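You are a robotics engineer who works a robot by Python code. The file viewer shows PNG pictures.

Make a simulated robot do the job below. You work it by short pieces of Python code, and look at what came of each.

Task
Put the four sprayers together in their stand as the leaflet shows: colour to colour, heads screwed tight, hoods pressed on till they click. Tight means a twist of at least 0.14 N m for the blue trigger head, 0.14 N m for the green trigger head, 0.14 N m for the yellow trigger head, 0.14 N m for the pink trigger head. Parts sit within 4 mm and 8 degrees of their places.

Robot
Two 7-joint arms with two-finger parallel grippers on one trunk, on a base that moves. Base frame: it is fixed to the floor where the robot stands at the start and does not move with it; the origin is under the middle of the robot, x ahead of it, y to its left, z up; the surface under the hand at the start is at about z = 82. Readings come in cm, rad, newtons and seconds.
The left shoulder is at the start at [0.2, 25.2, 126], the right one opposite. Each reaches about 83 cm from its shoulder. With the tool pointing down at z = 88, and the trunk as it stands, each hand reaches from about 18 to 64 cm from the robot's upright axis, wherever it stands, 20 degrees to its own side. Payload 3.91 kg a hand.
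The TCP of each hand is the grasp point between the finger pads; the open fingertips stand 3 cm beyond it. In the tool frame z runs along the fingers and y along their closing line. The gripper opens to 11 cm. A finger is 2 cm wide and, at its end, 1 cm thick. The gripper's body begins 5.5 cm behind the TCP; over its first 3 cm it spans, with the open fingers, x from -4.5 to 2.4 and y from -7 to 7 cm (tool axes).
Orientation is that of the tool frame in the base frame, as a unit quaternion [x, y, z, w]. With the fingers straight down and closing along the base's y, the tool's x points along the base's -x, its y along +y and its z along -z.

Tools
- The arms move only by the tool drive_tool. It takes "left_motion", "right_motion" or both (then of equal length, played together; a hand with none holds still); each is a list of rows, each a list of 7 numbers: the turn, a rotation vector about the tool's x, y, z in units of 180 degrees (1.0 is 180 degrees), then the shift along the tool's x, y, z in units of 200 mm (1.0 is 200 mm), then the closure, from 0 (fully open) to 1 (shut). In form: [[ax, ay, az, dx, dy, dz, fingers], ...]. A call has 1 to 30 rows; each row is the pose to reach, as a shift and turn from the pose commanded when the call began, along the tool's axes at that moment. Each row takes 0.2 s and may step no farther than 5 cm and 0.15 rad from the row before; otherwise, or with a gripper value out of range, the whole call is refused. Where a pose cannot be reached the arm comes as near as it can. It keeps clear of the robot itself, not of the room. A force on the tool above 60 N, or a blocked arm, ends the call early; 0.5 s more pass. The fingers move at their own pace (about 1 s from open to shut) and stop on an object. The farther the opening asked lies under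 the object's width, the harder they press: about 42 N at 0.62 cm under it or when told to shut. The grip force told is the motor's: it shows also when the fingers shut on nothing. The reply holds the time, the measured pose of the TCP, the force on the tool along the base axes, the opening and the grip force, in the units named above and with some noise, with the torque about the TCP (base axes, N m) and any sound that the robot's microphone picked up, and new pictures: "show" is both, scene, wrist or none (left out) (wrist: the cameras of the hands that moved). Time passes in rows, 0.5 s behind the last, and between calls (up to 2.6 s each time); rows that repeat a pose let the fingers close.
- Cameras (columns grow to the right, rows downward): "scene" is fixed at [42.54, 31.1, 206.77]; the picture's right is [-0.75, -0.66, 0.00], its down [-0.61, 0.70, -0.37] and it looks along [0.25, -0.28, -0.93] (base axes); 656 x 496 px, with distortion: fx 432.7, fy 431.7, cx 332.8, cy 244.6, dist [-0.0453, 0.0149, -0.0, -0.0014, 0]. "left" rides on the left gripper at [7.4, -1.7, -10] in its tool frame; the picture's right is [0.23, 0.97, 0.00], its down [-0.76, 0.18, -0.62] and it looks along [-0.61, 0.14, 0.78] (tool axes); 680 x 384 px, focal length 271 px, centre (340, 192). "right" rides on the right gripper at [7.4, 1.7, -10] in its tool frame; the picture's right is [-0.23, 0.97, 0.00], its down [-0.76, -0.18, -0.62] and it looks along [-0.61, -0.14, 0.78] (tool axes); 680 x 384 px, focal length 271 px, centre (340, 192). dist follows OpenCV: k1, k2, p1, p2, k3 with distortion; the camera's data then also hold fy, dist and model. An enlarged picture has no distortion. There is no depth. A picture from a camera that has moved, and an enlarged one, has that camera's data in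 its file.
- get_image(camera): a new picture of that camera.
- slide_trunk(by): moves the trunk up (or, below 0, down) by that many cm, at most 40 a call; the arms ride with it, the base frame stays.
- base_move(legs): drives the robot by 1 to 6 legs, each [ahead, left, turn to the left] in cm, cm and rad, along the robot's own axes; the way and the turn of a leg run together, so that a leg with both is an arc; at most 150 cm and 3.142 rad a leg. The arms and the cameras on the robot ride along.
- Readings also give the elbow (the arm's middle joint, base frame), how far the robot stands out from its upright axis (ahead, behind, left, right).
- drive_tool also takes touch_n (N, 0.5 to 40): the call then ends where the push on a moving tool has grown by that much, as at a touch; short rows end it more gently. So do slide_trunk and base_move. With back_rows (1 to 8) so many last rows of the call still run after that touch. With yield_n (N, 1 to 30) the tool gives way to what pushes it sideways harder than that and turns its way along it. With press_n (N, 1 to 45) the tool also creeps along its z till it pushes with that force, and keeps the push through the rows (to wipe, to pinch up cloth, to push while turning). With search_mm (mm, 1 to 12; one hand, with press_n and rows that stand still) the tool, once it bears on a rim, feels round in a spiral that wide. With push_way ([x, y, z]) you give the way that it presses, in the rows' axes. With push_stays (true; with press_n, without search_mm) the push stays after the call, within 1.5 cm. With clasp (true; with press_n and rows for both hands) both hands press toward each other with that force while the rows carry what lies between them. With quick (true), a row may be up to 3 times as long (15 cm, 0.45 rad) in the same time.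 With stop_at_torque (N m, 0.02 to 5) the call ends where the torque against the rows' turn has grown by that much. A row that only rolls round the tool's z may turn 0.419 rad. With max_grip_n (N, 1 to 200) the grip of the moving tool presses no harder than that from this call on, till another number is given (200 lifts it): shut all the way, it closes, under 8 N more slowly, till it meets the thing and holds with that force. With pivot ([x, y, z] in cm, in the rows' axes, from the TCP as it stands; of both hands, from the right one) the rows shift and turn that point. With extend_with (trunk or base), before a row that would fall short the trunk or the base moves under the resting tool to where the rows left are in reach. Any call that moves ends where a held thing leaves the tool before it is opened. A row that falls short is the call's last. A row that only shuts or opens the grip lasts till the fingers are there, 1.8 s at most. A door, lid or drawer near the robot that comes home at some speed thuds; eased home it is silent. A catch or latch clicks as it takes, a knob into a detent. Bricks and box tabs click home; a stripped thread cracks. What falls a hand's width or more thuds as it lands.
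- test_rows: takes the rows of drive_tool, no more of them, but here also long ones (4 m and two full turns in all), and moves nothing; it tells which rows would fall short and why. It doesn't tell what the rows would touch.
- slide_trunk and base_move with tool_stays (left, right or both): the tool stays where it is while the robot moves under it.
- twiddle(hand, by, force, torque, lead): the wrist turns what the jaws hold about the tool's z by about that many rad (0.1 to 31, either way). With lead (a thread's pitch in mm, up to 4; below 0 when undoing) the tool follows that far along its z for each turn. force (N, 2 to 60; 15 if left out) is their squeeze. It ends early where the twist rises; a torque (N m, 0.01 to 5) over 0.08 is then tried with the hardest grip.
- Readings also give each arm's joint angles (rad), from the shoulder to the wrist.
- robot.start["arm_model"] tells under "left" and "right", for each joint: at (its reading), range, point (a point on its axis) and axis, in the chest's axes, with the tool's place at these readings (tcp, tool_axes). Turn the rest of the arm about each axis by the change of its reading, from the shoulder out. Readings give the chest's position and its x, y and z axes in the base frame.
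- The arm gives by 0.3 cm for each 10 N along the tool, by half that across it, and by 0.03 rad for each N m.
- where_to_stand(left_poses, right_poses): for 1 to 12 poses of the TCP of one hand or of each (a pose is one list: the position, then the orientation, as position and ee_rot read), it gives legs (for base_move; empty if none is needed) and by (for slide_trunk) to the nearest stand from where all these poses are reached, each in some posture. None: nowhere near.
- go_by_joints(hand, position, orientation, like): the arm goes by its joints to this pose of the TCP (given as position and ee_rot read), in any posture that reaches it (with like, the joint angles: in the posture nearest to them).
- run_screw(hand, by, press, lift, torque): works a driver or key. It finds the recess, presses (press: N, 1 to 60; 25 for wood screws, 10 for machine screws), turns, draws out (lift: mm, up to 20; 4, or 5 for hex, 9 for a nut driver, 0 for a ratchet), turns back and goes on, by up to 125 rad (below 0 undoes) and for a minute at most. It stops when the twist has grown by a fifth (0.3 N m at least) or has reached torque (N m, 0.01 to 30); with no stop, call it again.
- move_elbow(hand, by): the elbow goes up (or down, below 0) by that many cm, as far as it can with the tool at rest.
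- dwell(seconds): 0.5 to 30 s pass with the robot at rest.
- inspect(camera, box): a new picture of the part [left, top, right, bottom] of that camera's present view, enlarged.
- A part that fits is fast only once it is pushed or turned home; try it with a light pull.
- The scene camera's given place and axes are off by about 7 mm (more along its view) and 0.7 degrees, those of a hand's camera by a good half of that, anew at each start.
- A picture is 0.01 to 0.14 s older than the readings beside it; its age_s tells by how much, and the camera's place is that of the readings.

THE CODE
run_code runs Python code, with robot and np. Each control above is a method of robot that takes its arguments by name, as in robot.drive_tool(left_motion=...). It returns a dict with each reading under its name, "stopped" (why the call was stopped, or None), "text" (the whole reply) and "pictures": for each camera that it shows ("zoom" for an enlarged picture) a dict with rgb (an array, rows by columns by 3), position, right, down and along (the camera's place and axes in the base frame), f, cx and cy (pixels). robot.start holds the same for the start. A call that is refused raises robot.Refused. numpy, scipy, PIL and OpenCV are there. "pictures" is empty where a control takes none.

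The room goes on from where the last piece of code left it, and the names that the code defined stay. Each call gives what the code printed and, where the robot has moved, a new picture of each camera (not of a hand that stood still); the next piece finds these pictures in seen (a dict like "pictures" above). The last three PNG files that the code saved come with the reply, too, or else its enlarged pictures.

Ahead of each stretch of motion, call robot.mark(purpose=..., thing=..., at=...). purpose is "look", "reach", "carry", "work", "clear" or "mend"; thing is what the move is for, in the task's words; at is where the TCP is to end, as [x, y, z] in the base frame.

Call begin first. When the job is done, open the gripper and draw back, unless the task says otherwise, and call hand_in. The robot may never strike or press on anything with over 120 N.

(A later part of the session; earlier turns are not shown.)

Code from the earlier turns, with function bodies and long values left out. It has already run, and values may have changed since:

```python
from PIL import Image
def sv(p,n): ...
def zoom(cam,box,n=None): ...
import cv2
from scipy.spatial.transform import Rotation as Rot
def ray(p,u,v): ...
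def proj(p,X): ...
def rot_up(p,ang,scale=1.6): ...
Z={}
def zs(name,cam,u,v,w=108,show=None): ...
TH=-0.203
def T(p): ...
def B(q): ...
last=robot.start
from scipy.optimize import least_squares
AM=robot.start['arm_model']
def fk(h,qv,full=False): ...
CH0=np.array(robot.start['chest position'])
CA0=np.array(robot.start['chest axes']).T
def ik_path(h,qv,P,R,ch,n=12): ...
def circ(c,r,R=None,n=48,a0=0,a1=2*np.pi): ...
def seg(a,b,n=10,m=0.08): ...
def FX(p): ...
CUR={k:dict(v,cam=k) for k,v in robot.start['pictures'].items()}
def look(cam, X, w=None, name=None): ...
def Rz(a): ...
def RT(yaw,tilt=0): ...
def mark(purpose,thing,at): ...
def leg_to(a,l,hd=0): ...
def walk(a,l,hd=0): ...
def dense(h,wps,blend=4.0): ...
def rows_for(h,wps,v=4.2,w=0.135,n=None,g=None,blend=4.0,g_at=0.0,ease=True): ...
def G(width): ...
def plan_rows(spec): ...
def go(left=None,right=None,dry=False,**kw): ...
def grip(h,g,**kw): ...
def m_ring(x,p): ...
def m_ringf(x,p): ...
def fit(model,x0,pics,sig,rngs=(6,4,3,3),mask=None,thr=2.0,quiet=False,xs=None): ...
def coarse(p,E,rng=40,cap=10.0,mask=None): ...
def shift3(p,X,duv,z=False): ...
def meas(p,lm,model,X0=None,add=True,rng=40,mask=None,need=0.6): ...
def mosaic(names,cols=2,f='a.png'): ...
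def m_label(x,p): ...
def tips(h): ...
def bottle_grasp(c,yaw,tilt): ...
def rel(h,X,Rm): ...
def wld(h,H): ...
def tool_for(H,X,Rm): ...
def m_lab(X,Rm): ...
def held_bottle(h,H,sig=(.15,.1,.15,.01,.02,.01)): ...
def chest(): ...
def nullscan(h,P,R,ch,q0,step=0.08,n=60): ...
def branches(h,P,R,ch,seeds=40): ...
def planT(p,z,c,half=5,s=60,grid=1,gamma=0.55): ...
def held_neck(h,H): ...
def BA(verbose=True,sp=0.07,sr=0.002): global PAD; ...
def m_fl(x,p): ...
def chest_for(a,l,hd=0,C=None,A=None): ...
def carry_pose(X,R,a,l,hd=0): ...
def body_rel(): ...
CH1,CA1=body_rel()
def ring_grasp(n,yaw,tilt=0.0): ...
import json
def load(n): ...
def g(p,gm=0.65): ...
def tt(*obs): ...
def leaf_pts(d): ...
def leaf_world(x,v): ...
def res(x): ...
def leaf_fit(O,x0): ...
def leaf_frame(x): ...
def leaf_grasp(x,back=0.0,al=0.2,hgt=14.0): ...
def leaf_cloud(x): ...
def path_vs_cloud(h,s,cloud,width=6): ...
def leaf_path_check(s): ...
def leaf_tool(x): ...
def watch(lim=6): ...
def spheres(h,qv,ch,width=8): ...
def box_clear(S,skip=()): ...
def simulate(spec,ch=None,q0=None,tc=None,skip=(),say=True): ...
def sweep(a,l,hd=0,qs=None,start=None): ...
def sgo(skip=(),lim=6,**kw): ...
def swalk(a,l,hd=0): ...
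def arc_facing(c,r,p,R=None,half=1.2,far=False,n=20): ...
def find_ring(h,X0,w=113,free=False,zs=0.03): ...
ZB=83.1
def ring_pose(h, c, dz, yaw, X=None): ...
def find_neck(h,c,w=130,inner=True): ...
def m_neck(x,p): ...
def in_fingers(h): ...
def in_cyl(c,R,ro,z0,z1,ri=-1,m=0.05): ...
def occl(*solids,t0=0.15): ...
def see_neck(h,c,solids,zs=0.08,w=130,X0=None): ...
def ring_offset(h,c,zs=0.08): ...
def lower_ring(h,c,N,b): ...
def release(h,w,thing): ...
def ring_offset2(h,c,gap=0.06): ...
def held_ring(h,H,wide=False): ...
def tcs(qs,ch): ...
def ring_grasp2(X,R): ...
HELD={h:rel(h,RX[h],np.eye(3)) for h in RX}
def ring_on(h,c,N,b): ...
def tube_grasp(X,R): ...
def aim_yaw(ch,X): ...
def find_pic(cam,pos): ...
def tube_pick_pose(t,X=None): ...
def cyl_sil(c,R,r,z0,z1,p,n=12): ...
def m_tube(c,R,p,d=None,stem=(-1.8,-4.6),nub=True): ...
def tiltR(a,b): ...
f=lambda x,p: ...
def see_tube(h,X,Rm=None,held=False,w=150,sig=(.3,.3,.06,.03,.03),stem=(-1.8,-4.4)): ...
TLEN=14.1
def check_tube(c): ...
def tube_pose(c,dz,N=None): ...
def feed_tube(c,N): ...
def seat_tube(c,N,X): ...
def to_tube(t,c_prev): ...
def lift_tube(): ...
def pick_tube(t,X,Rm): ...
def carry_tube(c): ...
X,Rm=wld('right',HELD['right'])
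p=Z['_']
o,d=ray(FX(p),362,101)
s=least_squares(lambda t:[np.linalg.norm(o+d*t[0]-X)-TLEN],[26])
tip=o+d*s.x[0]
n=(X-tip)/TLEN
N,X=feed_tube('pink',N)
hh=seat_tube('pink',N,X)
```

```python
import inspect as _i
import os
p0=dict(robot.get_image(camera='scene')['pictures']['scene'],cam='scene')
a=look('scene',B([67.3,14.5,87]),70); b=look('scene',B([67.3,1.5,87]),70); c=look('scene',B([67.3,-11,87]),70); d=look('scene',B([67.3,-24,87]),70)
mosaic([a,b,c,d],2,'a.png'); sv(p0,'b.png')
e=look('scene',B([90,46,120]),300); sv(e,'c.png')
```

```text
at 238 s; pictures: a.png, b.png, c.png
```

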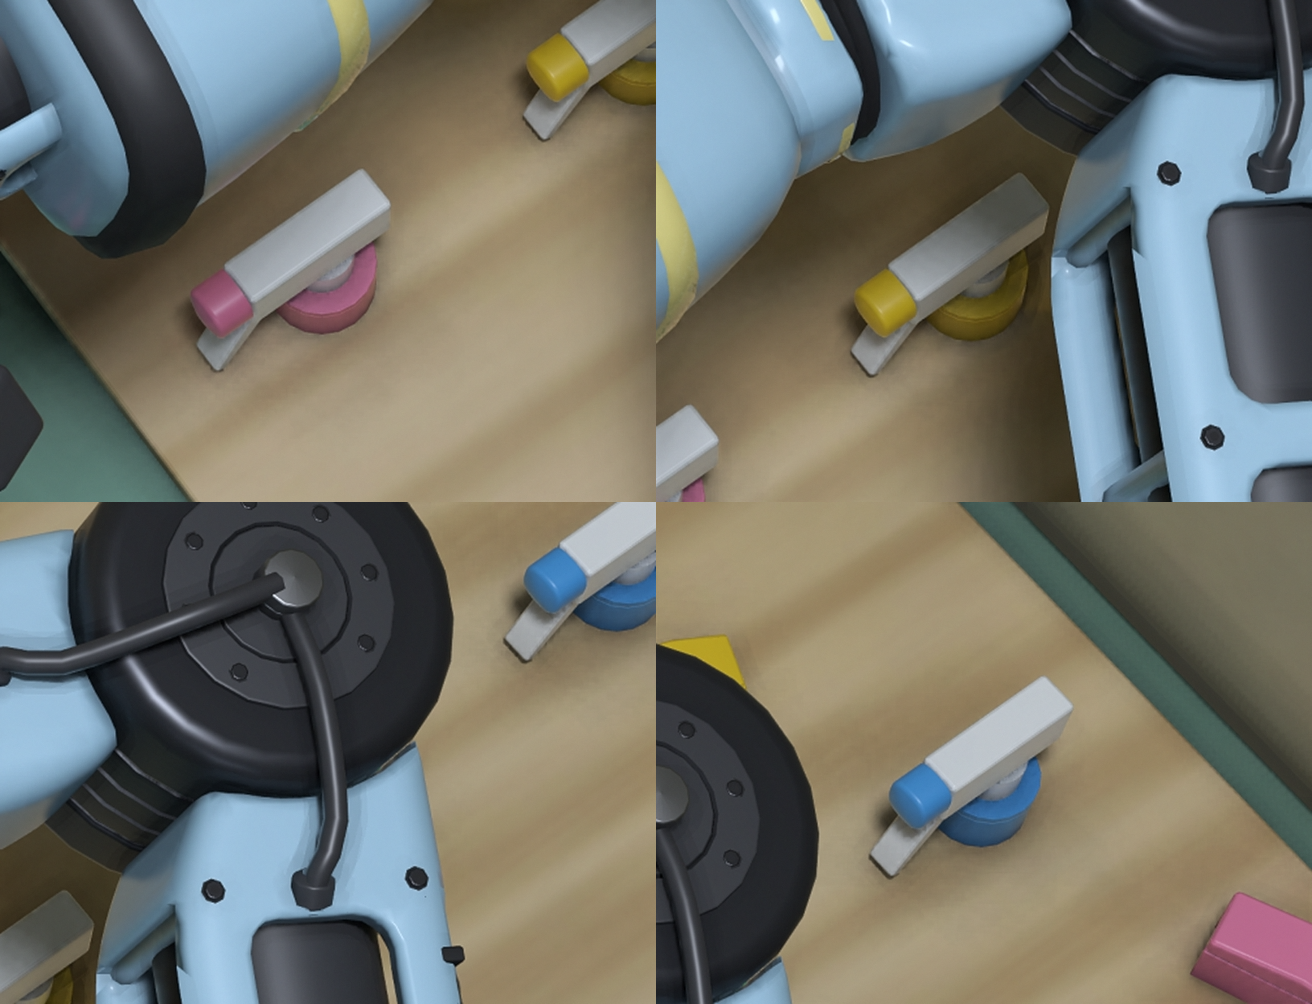

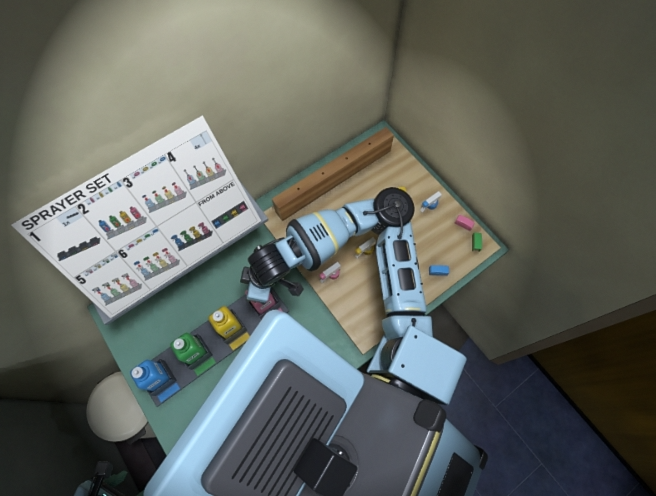

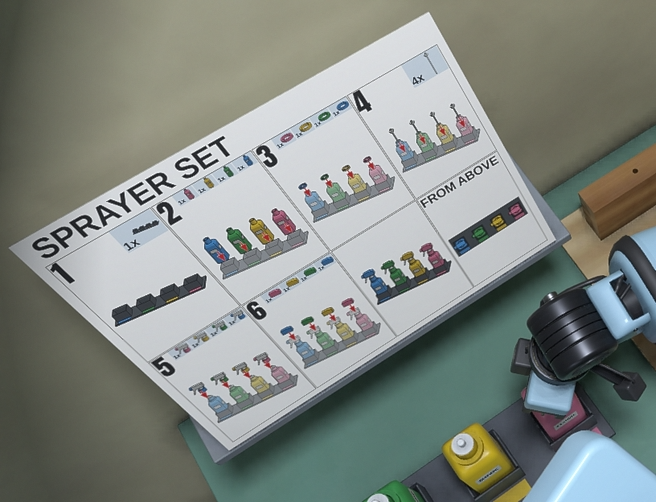

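```python
ps=[zs('_','scene',u,v,w) for u,v,w in [(116,284,70),(156,262,70),(193,232,70),(229,210,70)]]
def rotup(p,ang=-27):
    im=Image.fromarray(p['rgb']).resize((1312,1000),Image.LANCZOS).rotate(ang,Image.BICUBIC); return np.array(im)[150:850,100:1212]
Image.fromarray(np.vstack([rotup(ps[0]),rotup(ps[1])])).save('a.png')
Image.fromarray(np.vstack([rotup(ps[2]),rotup(ps[3],-33)])).save('b.png')
```

```text
at 238 s; pictures: a.png, b.png
```

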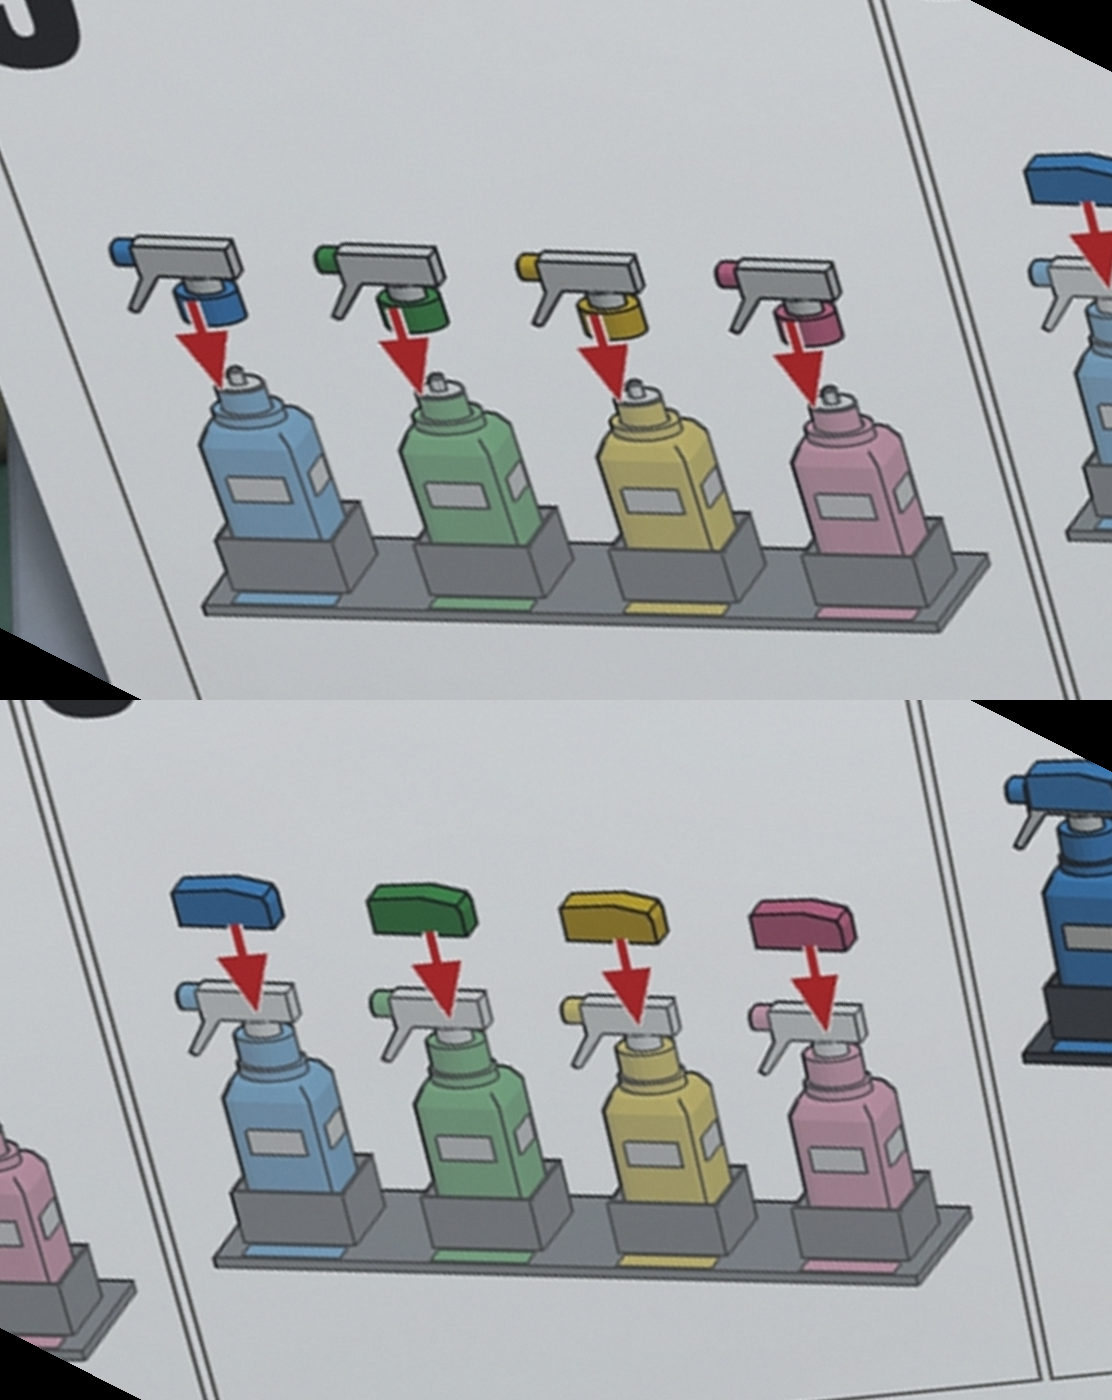

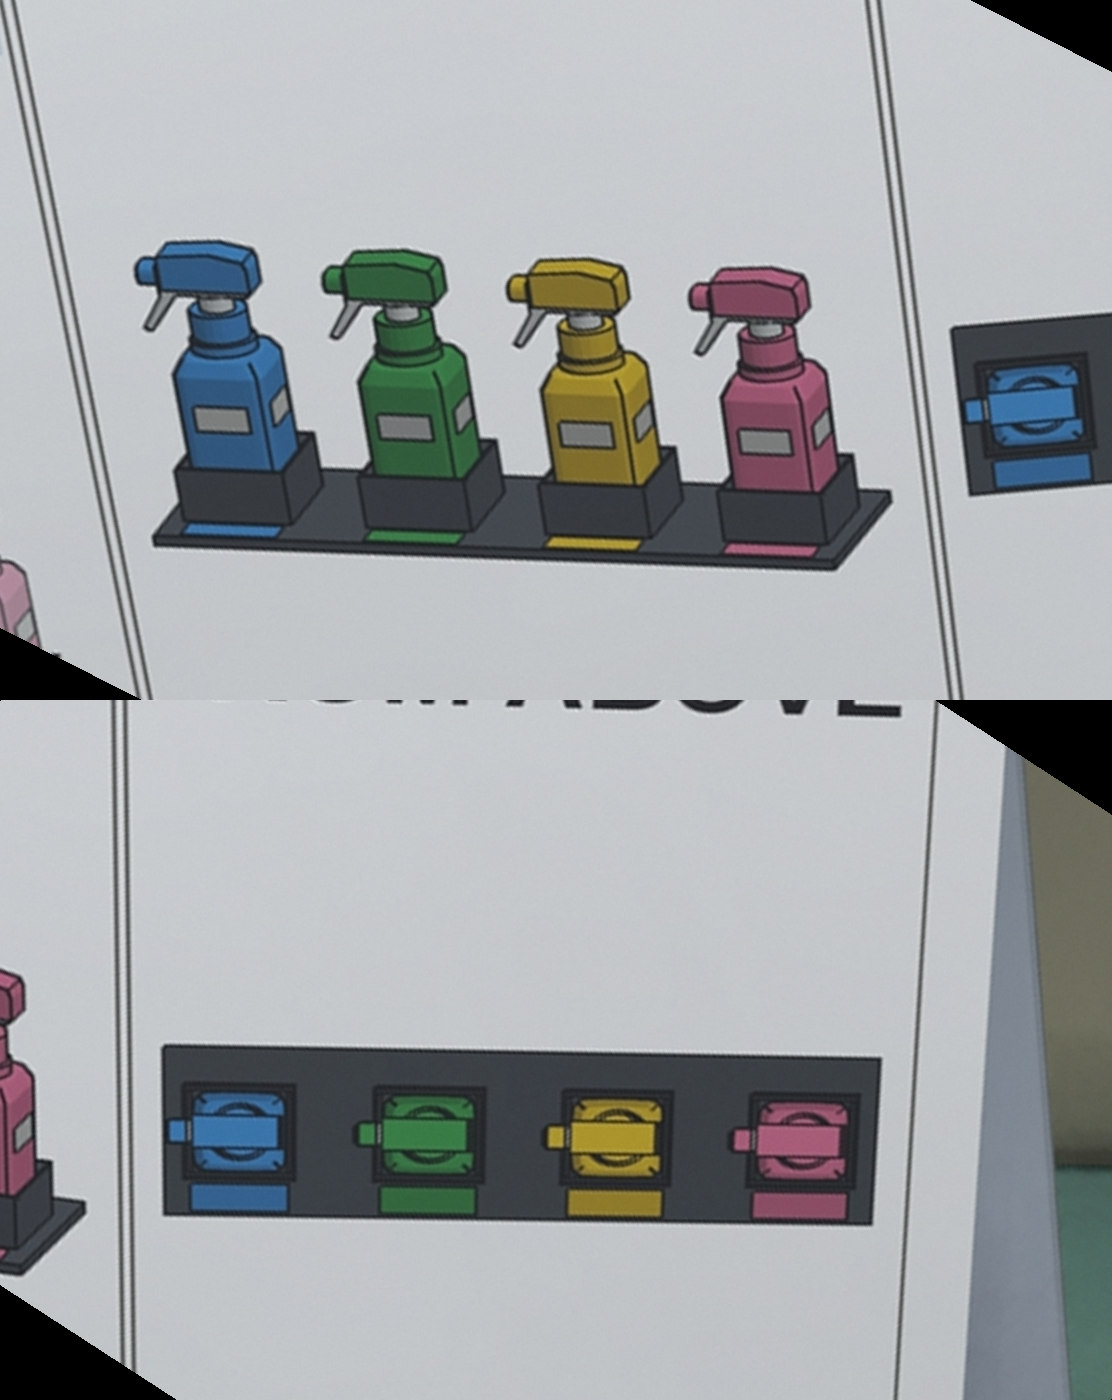

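```python
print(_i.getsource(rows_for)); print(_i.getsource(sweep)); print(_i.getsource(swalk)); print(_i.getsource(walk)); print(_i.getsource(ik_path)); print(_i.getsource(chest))
q=np.array(last['right_joint angles']); p,r,pts,axs=fk('right',q,True)
print(np.linalg.norm(pts[3]-pts[1]),np.linalg.norm(pts[5]-pts[3]),np.linalg.norm(p-pts[5]), (pts-p)@r)
print(AM['right']['range']); print(last['text'])
ch=chest(); print(T(ch[0]+ch[1]@pts[1]), CH0,CH1,CA0,CA1)
sv(CUR['left'],'a.png')
```

```text
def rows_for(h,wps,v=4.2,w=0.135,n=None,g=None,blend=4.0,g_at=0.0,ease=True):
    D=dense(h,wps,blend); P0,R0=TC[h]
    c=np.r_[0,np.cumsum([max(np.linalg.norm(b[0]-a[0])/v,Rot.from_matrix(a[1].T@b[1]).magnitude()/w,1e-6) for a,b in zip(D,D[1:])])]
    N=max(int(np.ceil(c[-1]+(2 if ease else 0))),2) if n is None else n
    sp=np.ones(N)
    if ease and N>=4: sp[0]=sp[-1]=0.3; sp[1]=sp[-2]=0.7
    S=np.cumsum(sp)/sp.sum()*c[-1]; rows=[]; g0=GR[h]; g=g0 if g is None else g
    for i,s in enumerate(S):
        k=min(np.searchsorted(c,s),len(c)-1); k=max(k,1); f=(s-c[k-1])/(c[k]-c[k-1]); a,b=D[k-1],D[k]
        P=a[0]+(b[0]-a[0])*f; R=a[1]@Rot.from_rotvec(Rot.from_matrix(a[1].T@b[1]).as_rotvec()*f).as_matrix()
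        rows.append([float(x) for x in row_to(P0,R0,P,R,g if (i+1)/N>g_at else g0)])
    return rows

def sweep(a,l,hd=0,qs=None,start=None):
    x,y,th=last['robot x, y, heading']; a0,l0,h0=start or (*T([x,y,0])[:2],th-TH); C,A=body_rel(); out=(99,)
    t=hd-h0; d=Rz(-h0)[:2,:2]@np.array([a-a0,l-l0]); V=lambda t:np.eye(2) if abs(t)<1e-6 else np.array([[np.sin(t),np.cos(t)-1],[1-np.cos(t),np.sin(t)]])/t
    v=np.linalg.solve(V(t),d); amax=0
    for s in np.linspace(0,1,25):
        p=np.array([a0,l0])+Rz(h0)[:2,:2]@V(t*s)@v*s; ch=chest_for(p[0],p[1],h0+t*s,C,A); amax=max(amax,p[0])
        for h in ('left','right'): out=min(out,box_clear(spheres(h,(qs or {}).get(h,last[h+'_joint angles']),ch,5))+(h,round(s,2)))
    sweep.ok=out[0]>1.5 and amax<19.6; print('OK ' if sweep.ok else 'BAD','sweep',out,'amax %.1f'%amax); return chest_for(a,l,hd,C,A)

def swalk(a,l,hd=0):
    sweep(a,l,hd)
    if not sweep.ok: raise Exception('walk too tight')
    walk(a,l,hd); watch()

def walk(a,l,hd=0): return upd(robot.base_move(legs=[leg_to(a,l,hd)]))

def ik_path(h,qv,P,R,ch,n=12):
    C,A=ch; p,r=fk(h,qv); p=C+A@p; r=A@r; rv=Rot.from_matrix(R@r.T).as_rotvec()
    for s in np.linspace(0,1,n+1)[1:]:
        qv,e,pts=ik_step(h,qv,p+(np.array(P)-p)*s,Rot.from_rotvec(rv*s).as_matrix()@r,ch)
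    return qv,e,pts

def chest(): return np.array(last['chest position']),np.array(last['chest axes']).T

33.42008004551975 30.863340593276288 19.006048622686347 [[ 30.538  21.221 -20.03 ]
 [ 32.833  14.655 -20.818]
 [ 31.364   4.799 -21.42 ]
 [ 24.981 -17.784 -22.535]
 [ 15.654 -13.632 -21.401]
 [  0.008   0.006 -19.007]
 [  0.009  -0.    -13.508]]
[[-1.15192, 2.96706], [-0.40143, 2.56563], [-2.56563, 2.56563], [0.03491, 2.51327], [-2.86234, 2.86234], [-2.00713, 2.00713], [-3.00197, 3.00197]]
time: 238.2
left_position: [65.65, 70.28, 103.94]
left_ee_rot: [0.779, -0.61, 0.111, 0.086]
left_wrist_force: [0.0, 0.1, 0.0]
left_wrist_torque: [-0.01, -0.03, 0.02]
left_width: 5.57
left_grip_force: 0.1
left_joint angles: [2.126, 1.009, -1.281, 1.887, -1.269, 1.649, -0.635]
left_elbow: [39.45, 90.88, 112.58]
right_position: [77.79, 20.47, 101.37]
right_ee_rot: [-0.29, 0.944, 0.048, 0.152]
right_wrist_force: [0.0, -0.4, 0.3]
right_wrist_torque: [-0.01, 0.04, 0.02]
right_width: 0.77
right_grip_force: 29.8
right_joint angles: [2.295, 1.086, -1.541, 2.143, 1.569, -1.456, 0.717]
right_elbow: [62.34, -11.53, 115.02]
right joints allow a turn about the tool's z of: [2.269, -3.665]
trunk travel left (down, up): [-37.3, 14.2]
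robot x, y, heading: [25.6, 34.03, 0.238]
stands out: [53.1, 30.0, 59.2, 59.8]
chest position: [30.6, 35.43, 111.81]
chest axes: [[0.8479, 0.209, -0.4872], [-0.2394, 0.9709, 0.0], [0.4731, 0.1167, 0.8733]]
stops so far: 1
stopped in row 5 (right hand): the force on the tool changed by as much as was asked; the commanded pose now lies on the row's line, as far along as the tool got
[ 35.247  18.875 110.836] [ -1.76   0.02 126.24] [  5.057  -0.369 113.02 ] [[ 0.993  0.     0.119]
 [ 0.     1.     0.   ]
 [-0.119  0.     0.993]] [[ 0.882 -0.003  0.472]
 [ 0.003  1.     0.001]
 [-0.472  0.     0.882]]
at 238 s; pictures: a.png
```

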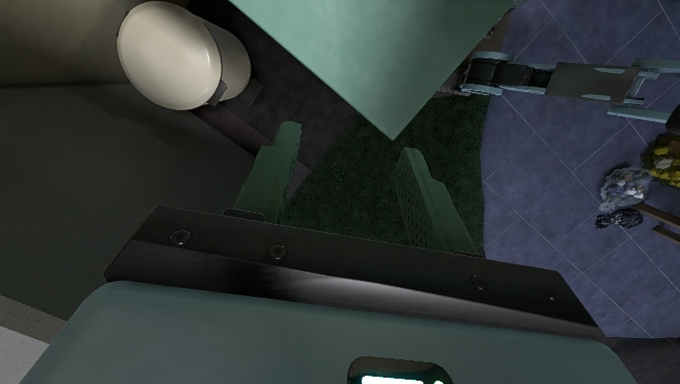

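```python
import glob
HP={'pink':[67.3,14,86.5],'yellow':[67.3,1.2,86.5],'green':[67.3,-11.6,86.5],'blue':[67.3,-24.3,86.5]}
out=[]
for f in sorted(glob.glob('pics/*.json')):
    d=json.load(open(f)); n=os.path.basename(f)[:-5]
    if 'position' not in d: continue
    for c,X in HP.items():
        v=B(X)-np.array(d['position']); z=v@np.array(d['along'])
        if z<3: continue
        ff=d.get('f',d.get('fx')); u=d['cx']+ff*(v@np.array(d['right']))/z; w=d['cy']+ff*(v@np.array(d['down']))/z
        if 30<u<640 and 30<w<360: out.append((round(ff/np.linalg.norm(v),1),n,c,int(u),int(w),T(d['position']).round(0).tolist()))
out.sort(reverse=True)
seenp=set()
for o in out:
    k=(o[2],tuple(o[5]),o[1].split('_')[1])
    if k in seenp: continue
    seenp.add(k); print(o)
    if len(seenp)>40: break
```

```text
(np.float64(56.2), '150_zoom', 'pink', 269, 66, [56.0, 8.0, 112.0])
(np.float64(43.2), '047_zoom', 'green', 61, 314, [48.0, -21.0, 118.0])
(np.float64(31.9), '830_zoom', 'pink', 342, 245, [35.0, 39.0, 207.0])
(np.float64(31.1), '832_zoom', 'yellow', 333, 252, [35.0, 39.0, 207.0])
(np.float64(30.1), '832_zoom', 'green', 637, 34, [35.0, 39.0, 207.0])
(np.float64(29.6), '028_zoom', 'blue', 152, 42, [48.0, -21.0, 118.0])
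(np.float64(28.9), '834_zoom', 'blue', 625, 43, [35.0, 39.0, 207.0])
(np.float64(19.9), '027_zoom', 'yellow', 533, 216, [36.0, 23.0, 125.0])
(np.float64(17.8), '027_zoom', 'green', 146, 83, [36.0, 23.0, 125.0])
(np.float64(16.3), '584_left', 'yellow', 609, 64, [79.0, 4.0, 98.0])
(np.float64(15.5), '444_right', 'green', 193, 34, [68.0, -4.0, 102.0])
(np.float64(14.3), '584_left', 'pink', 481, 300, [79.0, 4.0, 98.0])
(np.float64(14.3), '572_left', 'yellow', 566, 35, [79.0, 6.0, 101.0])
(np.float64(13.6), '042_zoom', 'pink', 305, 217, [36.0, 23.0, 125.0])
(np.float64(13.4), '572_left', 'pink', 466, 250, [79.0, 6.0, 101.0])
(np.float64(12.9), '174_right', 'blue', 180, 120, [81.0, -18.0, 101.0])
(np.float64(12.5), '174_left', 'pink', 240, 163, [55.0, 8.0, 104.0])
(np.float64(12.2), '015_zoom', 'yellow', 355, 294, [48.0, -21.0, 118.0])
(np.float64(11.8), '310_left', 'yellow', 106, 65, [55.0, -2.0, 106.0])
(np.float64(10.3), '473_right', 'green', 302, 96, [61.0, -5.0, 111.0])
(np.float64(10.3), '015_zoom', 'pink', 544, 290, [48.0, -21.0, 118.0])
(np.float64(10.2), '473_right', 'yellow', 446, 37, [61.0, -5.0, 111.0])
(np.float64(9.9), '501_right', 'yellow', 306, 36, [64.0, 5.0, 113.0])
(np.float64(9.9), '472_left', 'pink', 361, 52, [64.0, 9.0, 113.0])
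(np.float64(9.6), '310_left', 'pink', 72, 238, [55.0, -2.0, 106.0])
(np.float64(9.4), '562_left', 'pink', 363, 134, [73.0, 10.0, 114.0])
(np.float64(9.4), '159_right', 'blue', 219, 77, [82.0, -15.0, 110.0])
(np.float64(9.4), '157_left', 'pink', 265, 115, [56.0, 8.0, 112.0])
(np.float64(9.1), '521_right', 'pink', 214, 59, [65.0, 27.0, 113.0])
(np.float64(8.6), '285_left', 'yellow', 176, 33, [54.0, 1.0, 115.0])
(np.float64(8.5), '501_right', 'green', 186, 88, [64.0, 5.0, 113.0])
(np.float64(8.5), '473_right', 'blue', 190, 142, [61.0, -5.0, 111.0])
(np.float64(8.5), '130_right', 'blue', 301, 30, [64.0, -20.0, 118.0])
(np.float64(8.1), '556_right', 'pink', 83, 137, [67.0, 38.0, 109.0])
(np.float64(8.0), '646_right', 'green', 218, 93, [63.0, 10.0, 112.0])
(np.float64(8.0), '285_left', 'pink', 142, 162, [54.0, 1.0, 115.0])
(np.float64(8.0), '247_right', 'pink', 39, 36, [62.0, 38.0, 110.0])
(np.float64(7.8), '588_right', 'green', 101, 62, [64.0, 11.0, 113.0])
(np.float64(7.8), '544_right', 'pink', 95, 114, [65.0, 39.0, 111.0])
(np.float64(7.4), '530_right', 'pink', 114, 104, [65.0, 39.0, 113.0])
(np.float64(7.4), '093_right', 'blue', 318, 157, [48.0, -21.0, 118.0])
at 238 s; pictures: none, as the robot has not moved
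```

```python
def crop(n,X,half=70,k=5,gamma=0.7):
    p=load(n); u,v=proj(p if p['cam']=='zoom' else FX(p),B(X))[0]; u,v=int(u),int(v)
    im=np.pad(p['rgb'],((half,half),(half,half),(0,0)))[v:v+2*half,u:u+2*half]
    return cv2.resize((255*(im/255.)**gamma).astype(np.uint8),(650,650),interpolation=cv2.INTER_CUBIC)
ims=[crop('584_left',HP['pink'],75),crop('584_left',HP['yellow'],75),crop('174_right',HP['blue'],70),crop('174_left',HP['pink'],70)]
Image.fromarray(np.vstack([np.hstack(ims[:2]),np.hstack(ims[2:])])).save('a.png')
mosaic([load(n) for n in ['150_zoom','047_zoom','028_zoom','027_zoom']],2,'b.png')
```

```text
at 238 s; pictures: a.png, b.png
```

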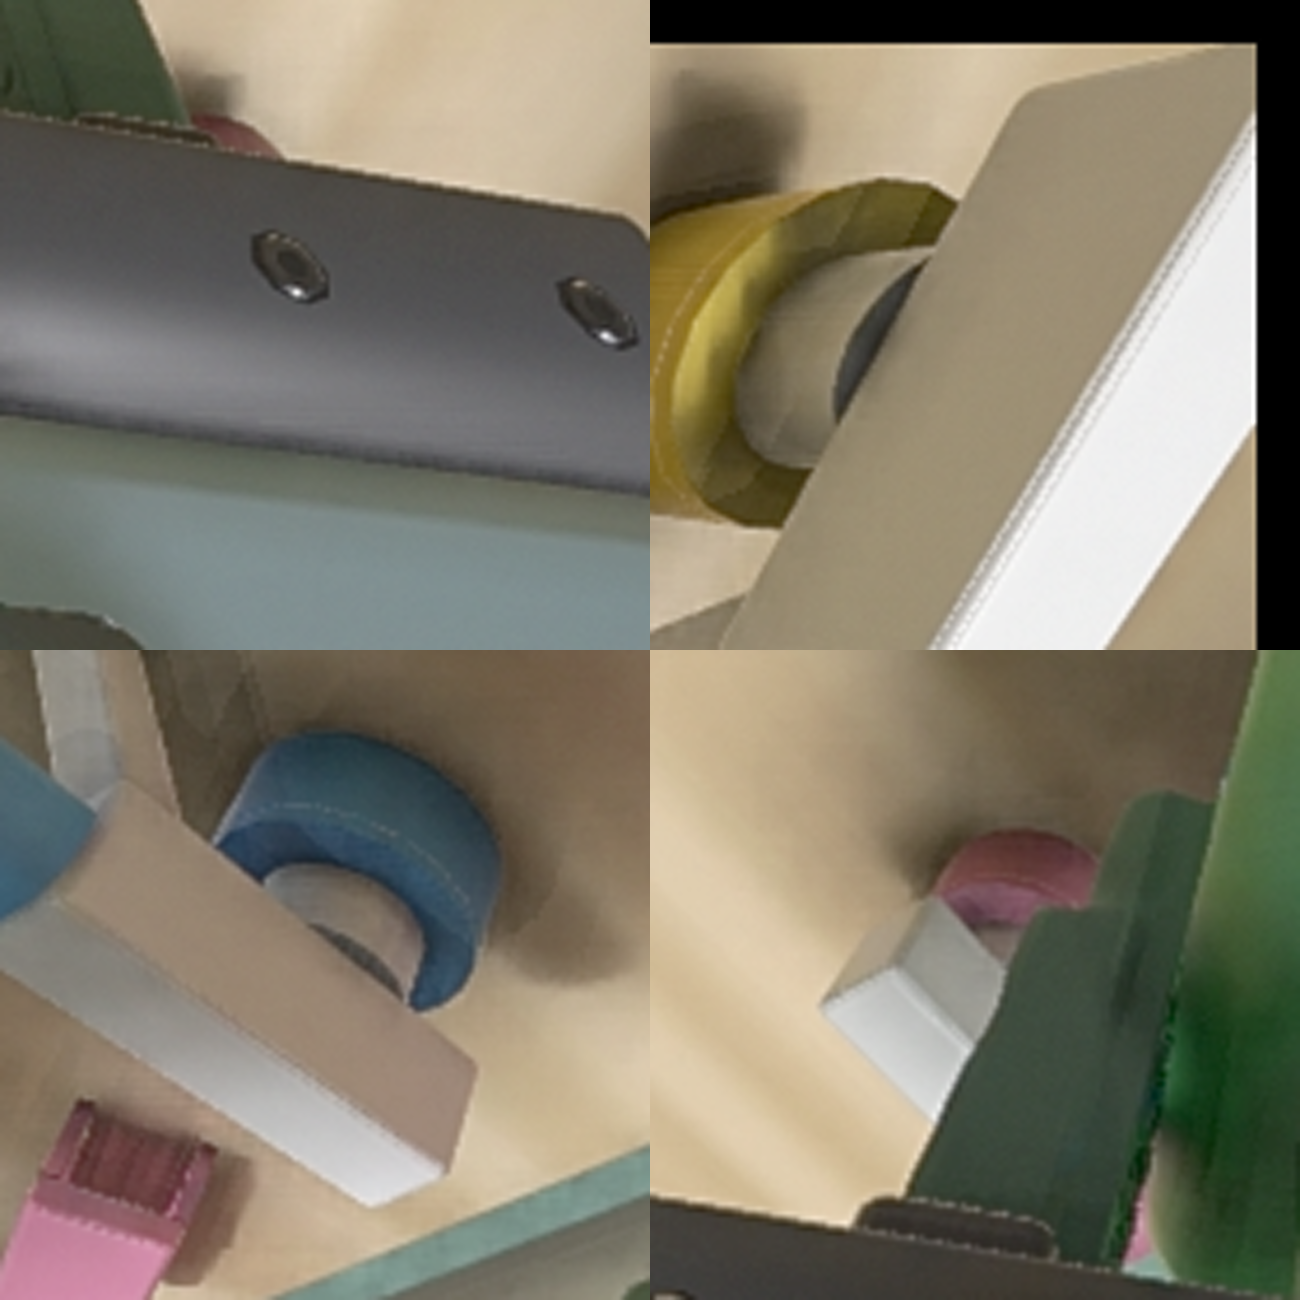

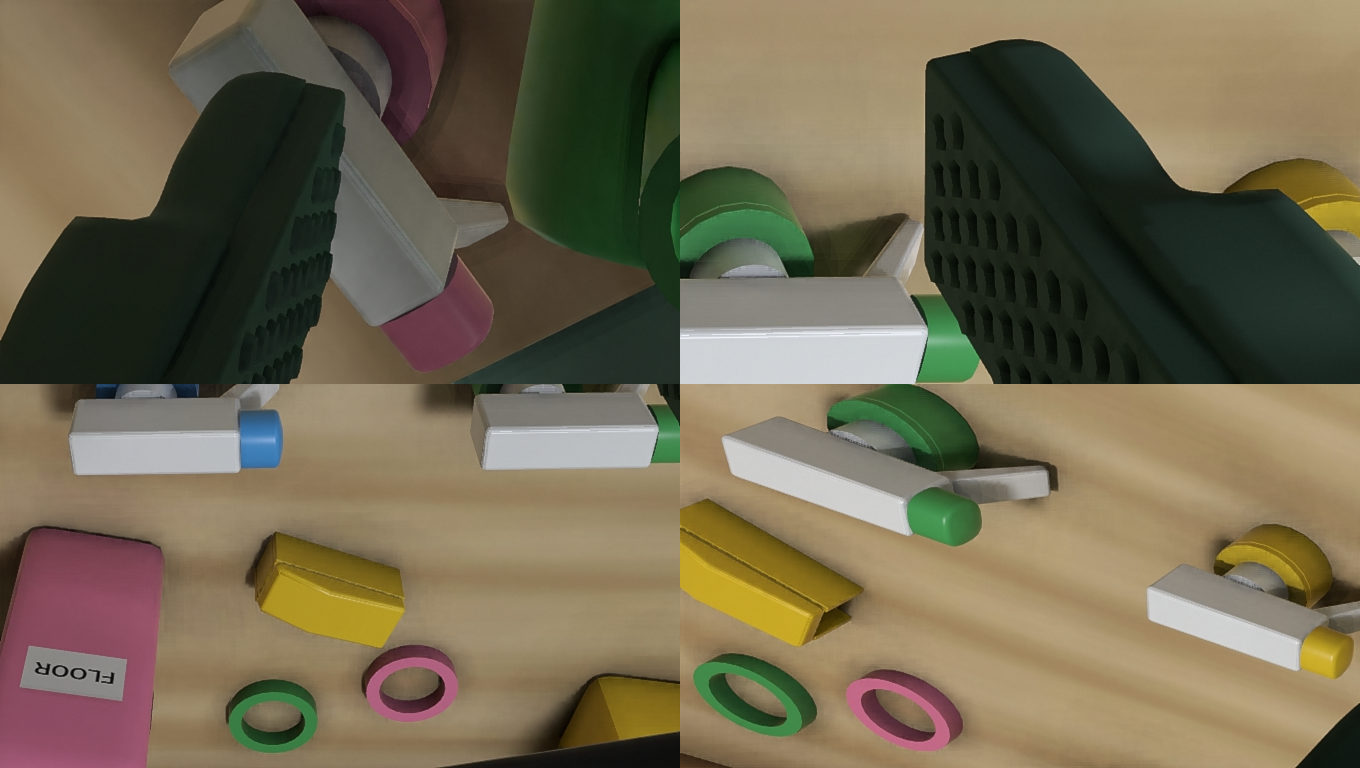

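```python
def in_box(c,R,lo,hi,m=-0.03):
    lo=np.array(lo)-m; hi=np.array(hi)+m
    def f(X):
        Y=(X-c)@R; return np.all((Y>lo)&(Y<hi),axis=-1)
    return f
def box_edges(c,R,lo,hi,p,n=10,sil_in=0.03,inner=True):
    v=R.T@(FX(p)['position']-c); lo=np.array(lo,float); hi=np.array(hi,float); E=[]
    for k in range(3):
        i,j=[x for x in range(3) if x!=k]
        for si in (0,1):
            for sj in (0,1):
                vi=(v[i]>hi[i]) if si else (v[i]<lo[i]); vj=(v[j]>hi[j]) if sj else (v[j]<lo[j])
                if not(vi or vj) or (vi and vj and not inner): continue
                a=np.zeros(3); a[i]=hi[i]-sil_in if si else lo[i]+sil_in; a[j]=hi[j]-sil_in if sj else lo[j]+sil_in; b=a.copy(); a[k]=lo[k]; b[k]=hi[k]
                E.append(seg(c+R@a,c+R@b,max(5,int(n*(hi[k]-lo[k])/2.5)),min(0.3,0.25/(hi[k]-lo[k]))))
    return np.vstack(E)
HS=np.array([1.8,1.7,-2.1,3.2,0.73,3.3,5.5,0.97])   # collar r, collar h, rear, front, half width, body z0, z1, stem r
def m_head(X,R,S,p,inner=True,bottom=True):
    E=[circ(X+S[1]*R[:,2],S[0],R,n=60),cyl_sil(X,R,S[0],0.2,S[1]-0.2,p,6),box_edges(X,R,[S[2],-S[4],S[5]],[S[3],S[4],S[6]],p,inner=inner),arc_facing(X+S[1]*R[:,2],S[7],p,R,1.5,n=16)]
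    if bottom: E.append(arc_facing(X,S[0],p,R,1.25,n=24))
    return np.vstack(E)
def head_solids(X,R,S):
    return [in_box(X,R,[S[2],-S[4],S[5]],[S[3],S[4],S[6]],-0.07),in_cyl(X,R,S[7],S[1],S[5],m=-0.04),in_cyl(X,R,S[0],0,S[1],m=-0.05),in_box(X,R,[S[3],-0.7,S[6]-1.7],[S[3]+1.3,0.7,S[6]-0.2],0.03)]
def ld(n,cam): p=load(n); p['cam']=cam; return p
HR=lambda y:Rz(TH+y)
obs={'blue':[ld('834_zoom','scene'),ld('836_zoom','scene'),load('174_right'),ld('028_zoom','right')],
     'green':[ld('027_zoom','left'),ld('047_zoom','right'),ld('028_zoom','right'),load('444_right')],
     'yellow':[ld('832_zoom','scene'),ld('027_zoom','left'),load('584_left')],
     'pink':[ld('830_zoom','scene'),ld('150_zoom','left')]}
H0={'blue':[67.3,-24.4,np.pi/2],'green':[67.3,-11.6,np.pi/2],'yellow':[67.3,1.2,np.pi/2],'pink':[67.3,14,np.pi/2]}
def hv(c,p,x,S,half=None):
    X=B([x[0],x[1],ZB]); E=m_head(X,HR(x[2]),S,p); E=E[occl(*head_solids(X,HR(x[2]),S),t0=0.1)(p,E,None)]
    U=proj(FX(p),E[:,:3]); cu=(U.max(0)+U.min(0))/2; hh=max(np.ptp(U,axis=0))*0.75; k=220/hh
    M=np.array([[k,0,220-k*cu[0]],[0,k,220-k*cu[1]]]); im=cv2.warpAffine((255*(p['rgb']/255.)**0.7).astype(np.uint8),M,(440,440),flags=cv2.INTER_CUBIC)
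    for u in U: cv2.circle(im,(int((u[0]*k+M[0,2])*8),int((u[1]*k+M[1,2])*8)),8,(255,0,0),-1,cv2.LINE_AA,3)
    return im
def sheet(ims,cols=3,f='a.png'):
    ims=list(ims)+[np.zeros_like(ims[0])]*(-len(ims)%cols)
    Image.fromarray(np.vstack([np.hstack(ims[i:i+cols]) for i in range(0,len(ims),cols)])).save(f)
sheet([hv(c,p,H0[c],HS) for c in obs for p in obs[c]][1:],3)
```

```text
at 238 s; pictures: a.png
```

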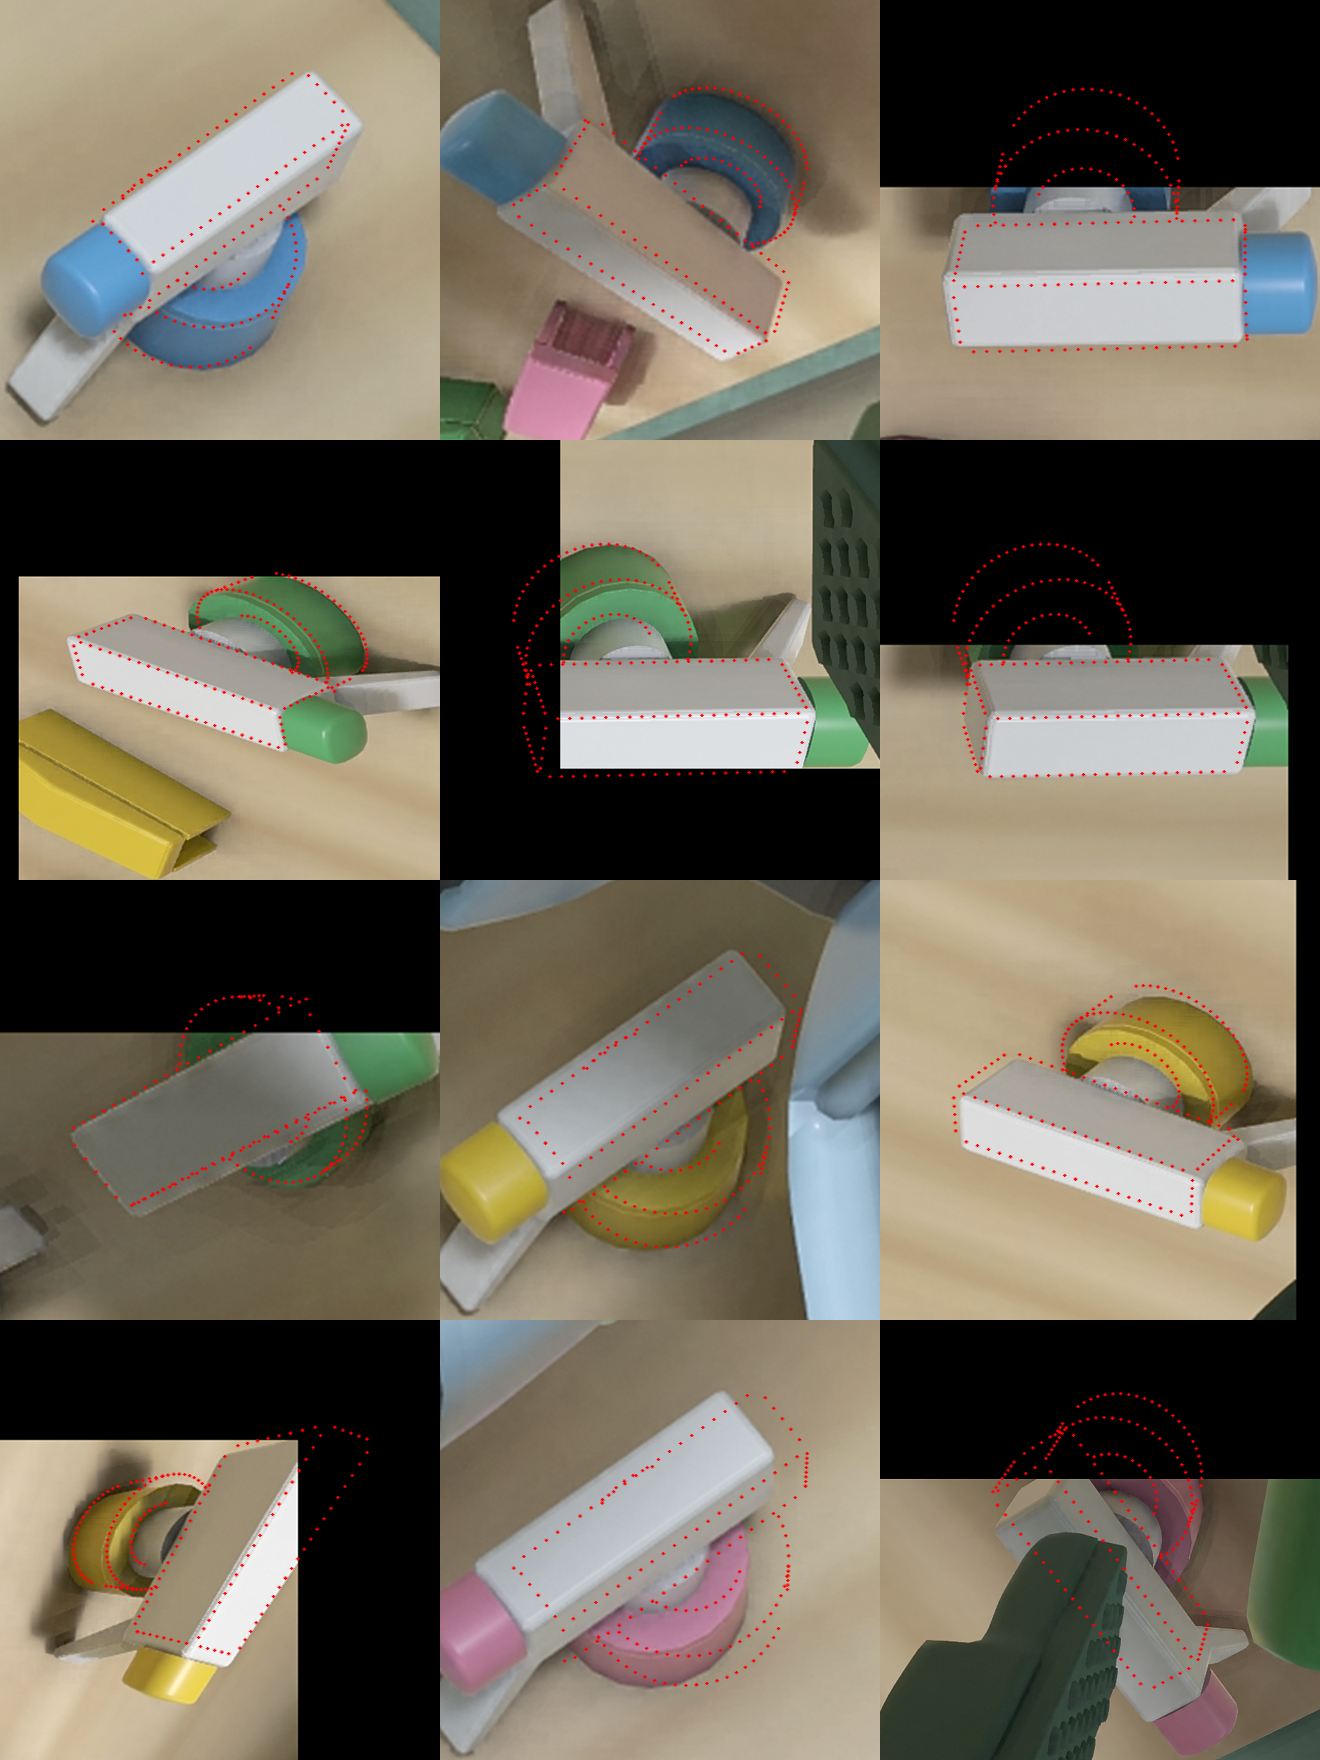

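```python
pl=[(c,p) for c in obs for p in obs[c]]; pl=[pl[i] for i in (1,2,3,4,5,6,8,9,10,11)]
HS=np.array([1.77,1.9,-2.1,3.25,0.75,3.3,5.55,0.97]); H0['yellow'][1]=1.45; H0['pink'][1]=14.5; H0['pink'][0]=67.4
xs=[]
for c,p in pl:
    x=np.array(H0[c]); X=B([x[0],x[1],ZB]); R=HR(x[2]); E=m_head(X,R,HS,p); sc=FX(p)['f']/np.linalg.norm(FX(p)['position']-X)
    mk=occl(*head_solids(X,R,HS),t0=0.1); X1=shift3(p,X+[0,0,4],coarse(p,E,int(sc*0.4),mask=mk),z=True); xs.append([*T(X1)[:2],x[2]])
x0=np.r_[HS,np.ravel(xs)]
for i,(c,p) in enumerate(pl): p['i']=i
def mdl(x,p):
    y=x[8+3*p['i']:11+3*p['i']]; return m_head(B([y[0],y[1],ZB]),HR(y[2]),x[:8],p,inner=False)
x=x0.copy()
for it in range(3):
    def mk(p,E,U):
        y=x[8+3*p['i']:11+3*p['i']]; return occl(*head_solids(B([y[0],y[1],ZB]),HR(y[2]),x[:8]),t0=0.1)(p,E,U)
    x=fit(mdl,x0,[p for c,p in pl],np.r_[[.2]*8,[.3,.3,.03]*len(pl)],rngs=[(6,4),(4,3),(3,2)][it],mask=mk,thr=1.0,xs=x,quiet=True)
print(fit.good,x[:8]); print(x[8:].reshape(-1,3))
sheet([hv(c,p,x[8+3*i:11+3*i],x[:8]) for i,(c,p) in enumerate(pl)][:9],3)
```

```text
Traceback (most recent call last):
  File "code128", line 15, in <module>
    x=fit(mdl,x0,[p for c,p in pl],np.r_[[.2]*8,[.3,.3,.03]*len(pl)],rngs=[(6,4),(4,3),(3,2)][it],mask=mk,thr=1.0,xs=x,quiet=True)
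  File "code25", line 7, in fit
    J=np.stack([(res(x+np.eye(len(x))[i]*st[i])-r)/st[i] for i in range(len(x))],1); dx=np.zeros(len(x))
                 ~~~^^^^^^^^^^^^^^^^^^^^^^^^^^^
  File "code25", line 5, in res
    def res(y): return np.concatenate([(np.sum((proj(c,model(y,p)[:,:3])-Q)*N,1))[ok] for p,c,(Q,N,ok) in zip(pics,C,D)])
                                                ~~~~~~~~~~~~~~~~~~~~~~~~^~
ValueError: operands could not be broadcast together with shapes (182,2) (184,2)
at 238 s; pictures: none, as the robot has not moved
```

```python
def box_edges(c,R,lo,hi,p,n=(20,6,9),sil_in=0.03,inner=True,ref=None):
    v=R.T@(FX(p)['position']-c) if ref is None else ref; lo=np.array(lo,float); hi=np.array(hi,float); E=[]
    for k in range(3):
        i,j=[x for x in range(3) if x!=k]
        for si in (0,1):
            for sj in (0,1):
                vi=(v[i]>hi[i]) if si else (v[i]<lo[i]); vj=(v[j]>hi[j]) if sj else (v[j]<lo[j])
                a=np.zeros(3); a[i]=hi[i]-sil_in if si else lo[i]+sil_in; a[j]=hi[j]-sil_in if sj else lo[j]+sil_in; b=a.copy(); a[k]=lo[k]; b[k]=hi[k]
                e=seg(c+R@a,c+R@b,n[k],min(0.3,0.25/(hi[k]-lo[k])))
                E.append(np.c_[e,np.full(len(e),0 if (not(vi or vj) or (vi and vj and not inner)) else 1)])
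    return np.vstack(E)
def w1(E): return np.c_[E,np.ones(len(E))]
def m_head(X,R,S,p,inner=True,bottom=True):
    E=[w1(circ(X+S[1]*R[:,2],S[0],R,n=60)),w1(cyl_sil(X,R,S[0],0.2,S[1]-0.2,p,6)),box_edges(X,R,[S[2],-S[4],S[5]],[S[3],S[4],S[6]],p,inner=inner),w1(arc_facing(X+S[1]*R[:,2],S[7],p,R,1.5,n=16))]
    if bottom: E.append(w1(arc_facing(X,S[0],p,R,1.25,n=24)))
    return np.vstack(E)
def vis(*solids,t0=0.1):
    m=occl(*solids,t0=t0); return lambda p,E,U: m(p,E,U)&(E[:,6]>0 if E.shape[1]>6 else True)
def hv(c,p,x,S,half=None):
    X=B([x[0],x[1],ZB]); E=m_head(X,HR(x[2]),S,p); E=E[vis(*head_solids(X,HR(x[2]),S))(p,E,None)]; return closeup(p,E)
def closeup(p,E,size=440,f=0.75,gamma=0.7):
    U=proj(FX(p),E[:,:3]); cu=(U.max(0)+U.min(0))/2; hh=max(np.ptp(U,axis=0))*f; k=size/2/hh
    M=np.array([[k,0,size/2-k*cu[0]],[0,k,size/2-k*cu[1]]]); im=cv2.warpAffine((255*(p['rgb']/255.)**gamma).astype(np.uint8),M,(size,size),flags=cv2.INTER_CUBIC)
    for u in U: cv2.circle(im,(int((u[0]*k+M[0,2])*8),int((u[1]*k+M[1,2])*8)),8,(255,0,0),-1,cv2.LINE_AA,3)
    return im
x=x0.copy()
for it in range(3):
    def mk(p,E,U):
        y=x[8+3*p['i']:11+3*p['i']]; return vis(*head_solids(B([y[0],y[1],ZB]),HR(y[2]),x[:8]))(p,E,U)
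    x=fit(mdl,x0,[p for c,p in pl],np.r_[[.2]*8,[.3,.3,.03]*len(pl)],rngs=[(6,4),(4,3),(3,2)][it],mask=mk,thr=1.0,xs=x,quiet=True)
print(fit.good,x[:8]); print(x[8:].reshape(-1,3))
sheet([hv(c,p,x[8+3*i:11+3*i],x[:8]) for i,(c,p) in enumerate(pl)][:9],3)
```

```text
0.42857142857142855 [ 1.743  2.076 -2.171  3.181  0.783  3.329  5.558  1.042]
[[ 67.109 -24.448   1.563]
 [ 67.037 -24.328   1.566]
 [ 67.098 -24.47    1.562]
 [ 67.304 -11.622   1.564]
 [ 67.271 -11.472   1.563]
 [ 67.24  -11.489   1.563]
 [ 67.438   1.578   1.563]
 [ 67.457   1.426   1.564]
 [ 67.429   1.524   1.569]
 [ 67.616  14.584   1.564]]
at 238 s; pictures: a.png
```

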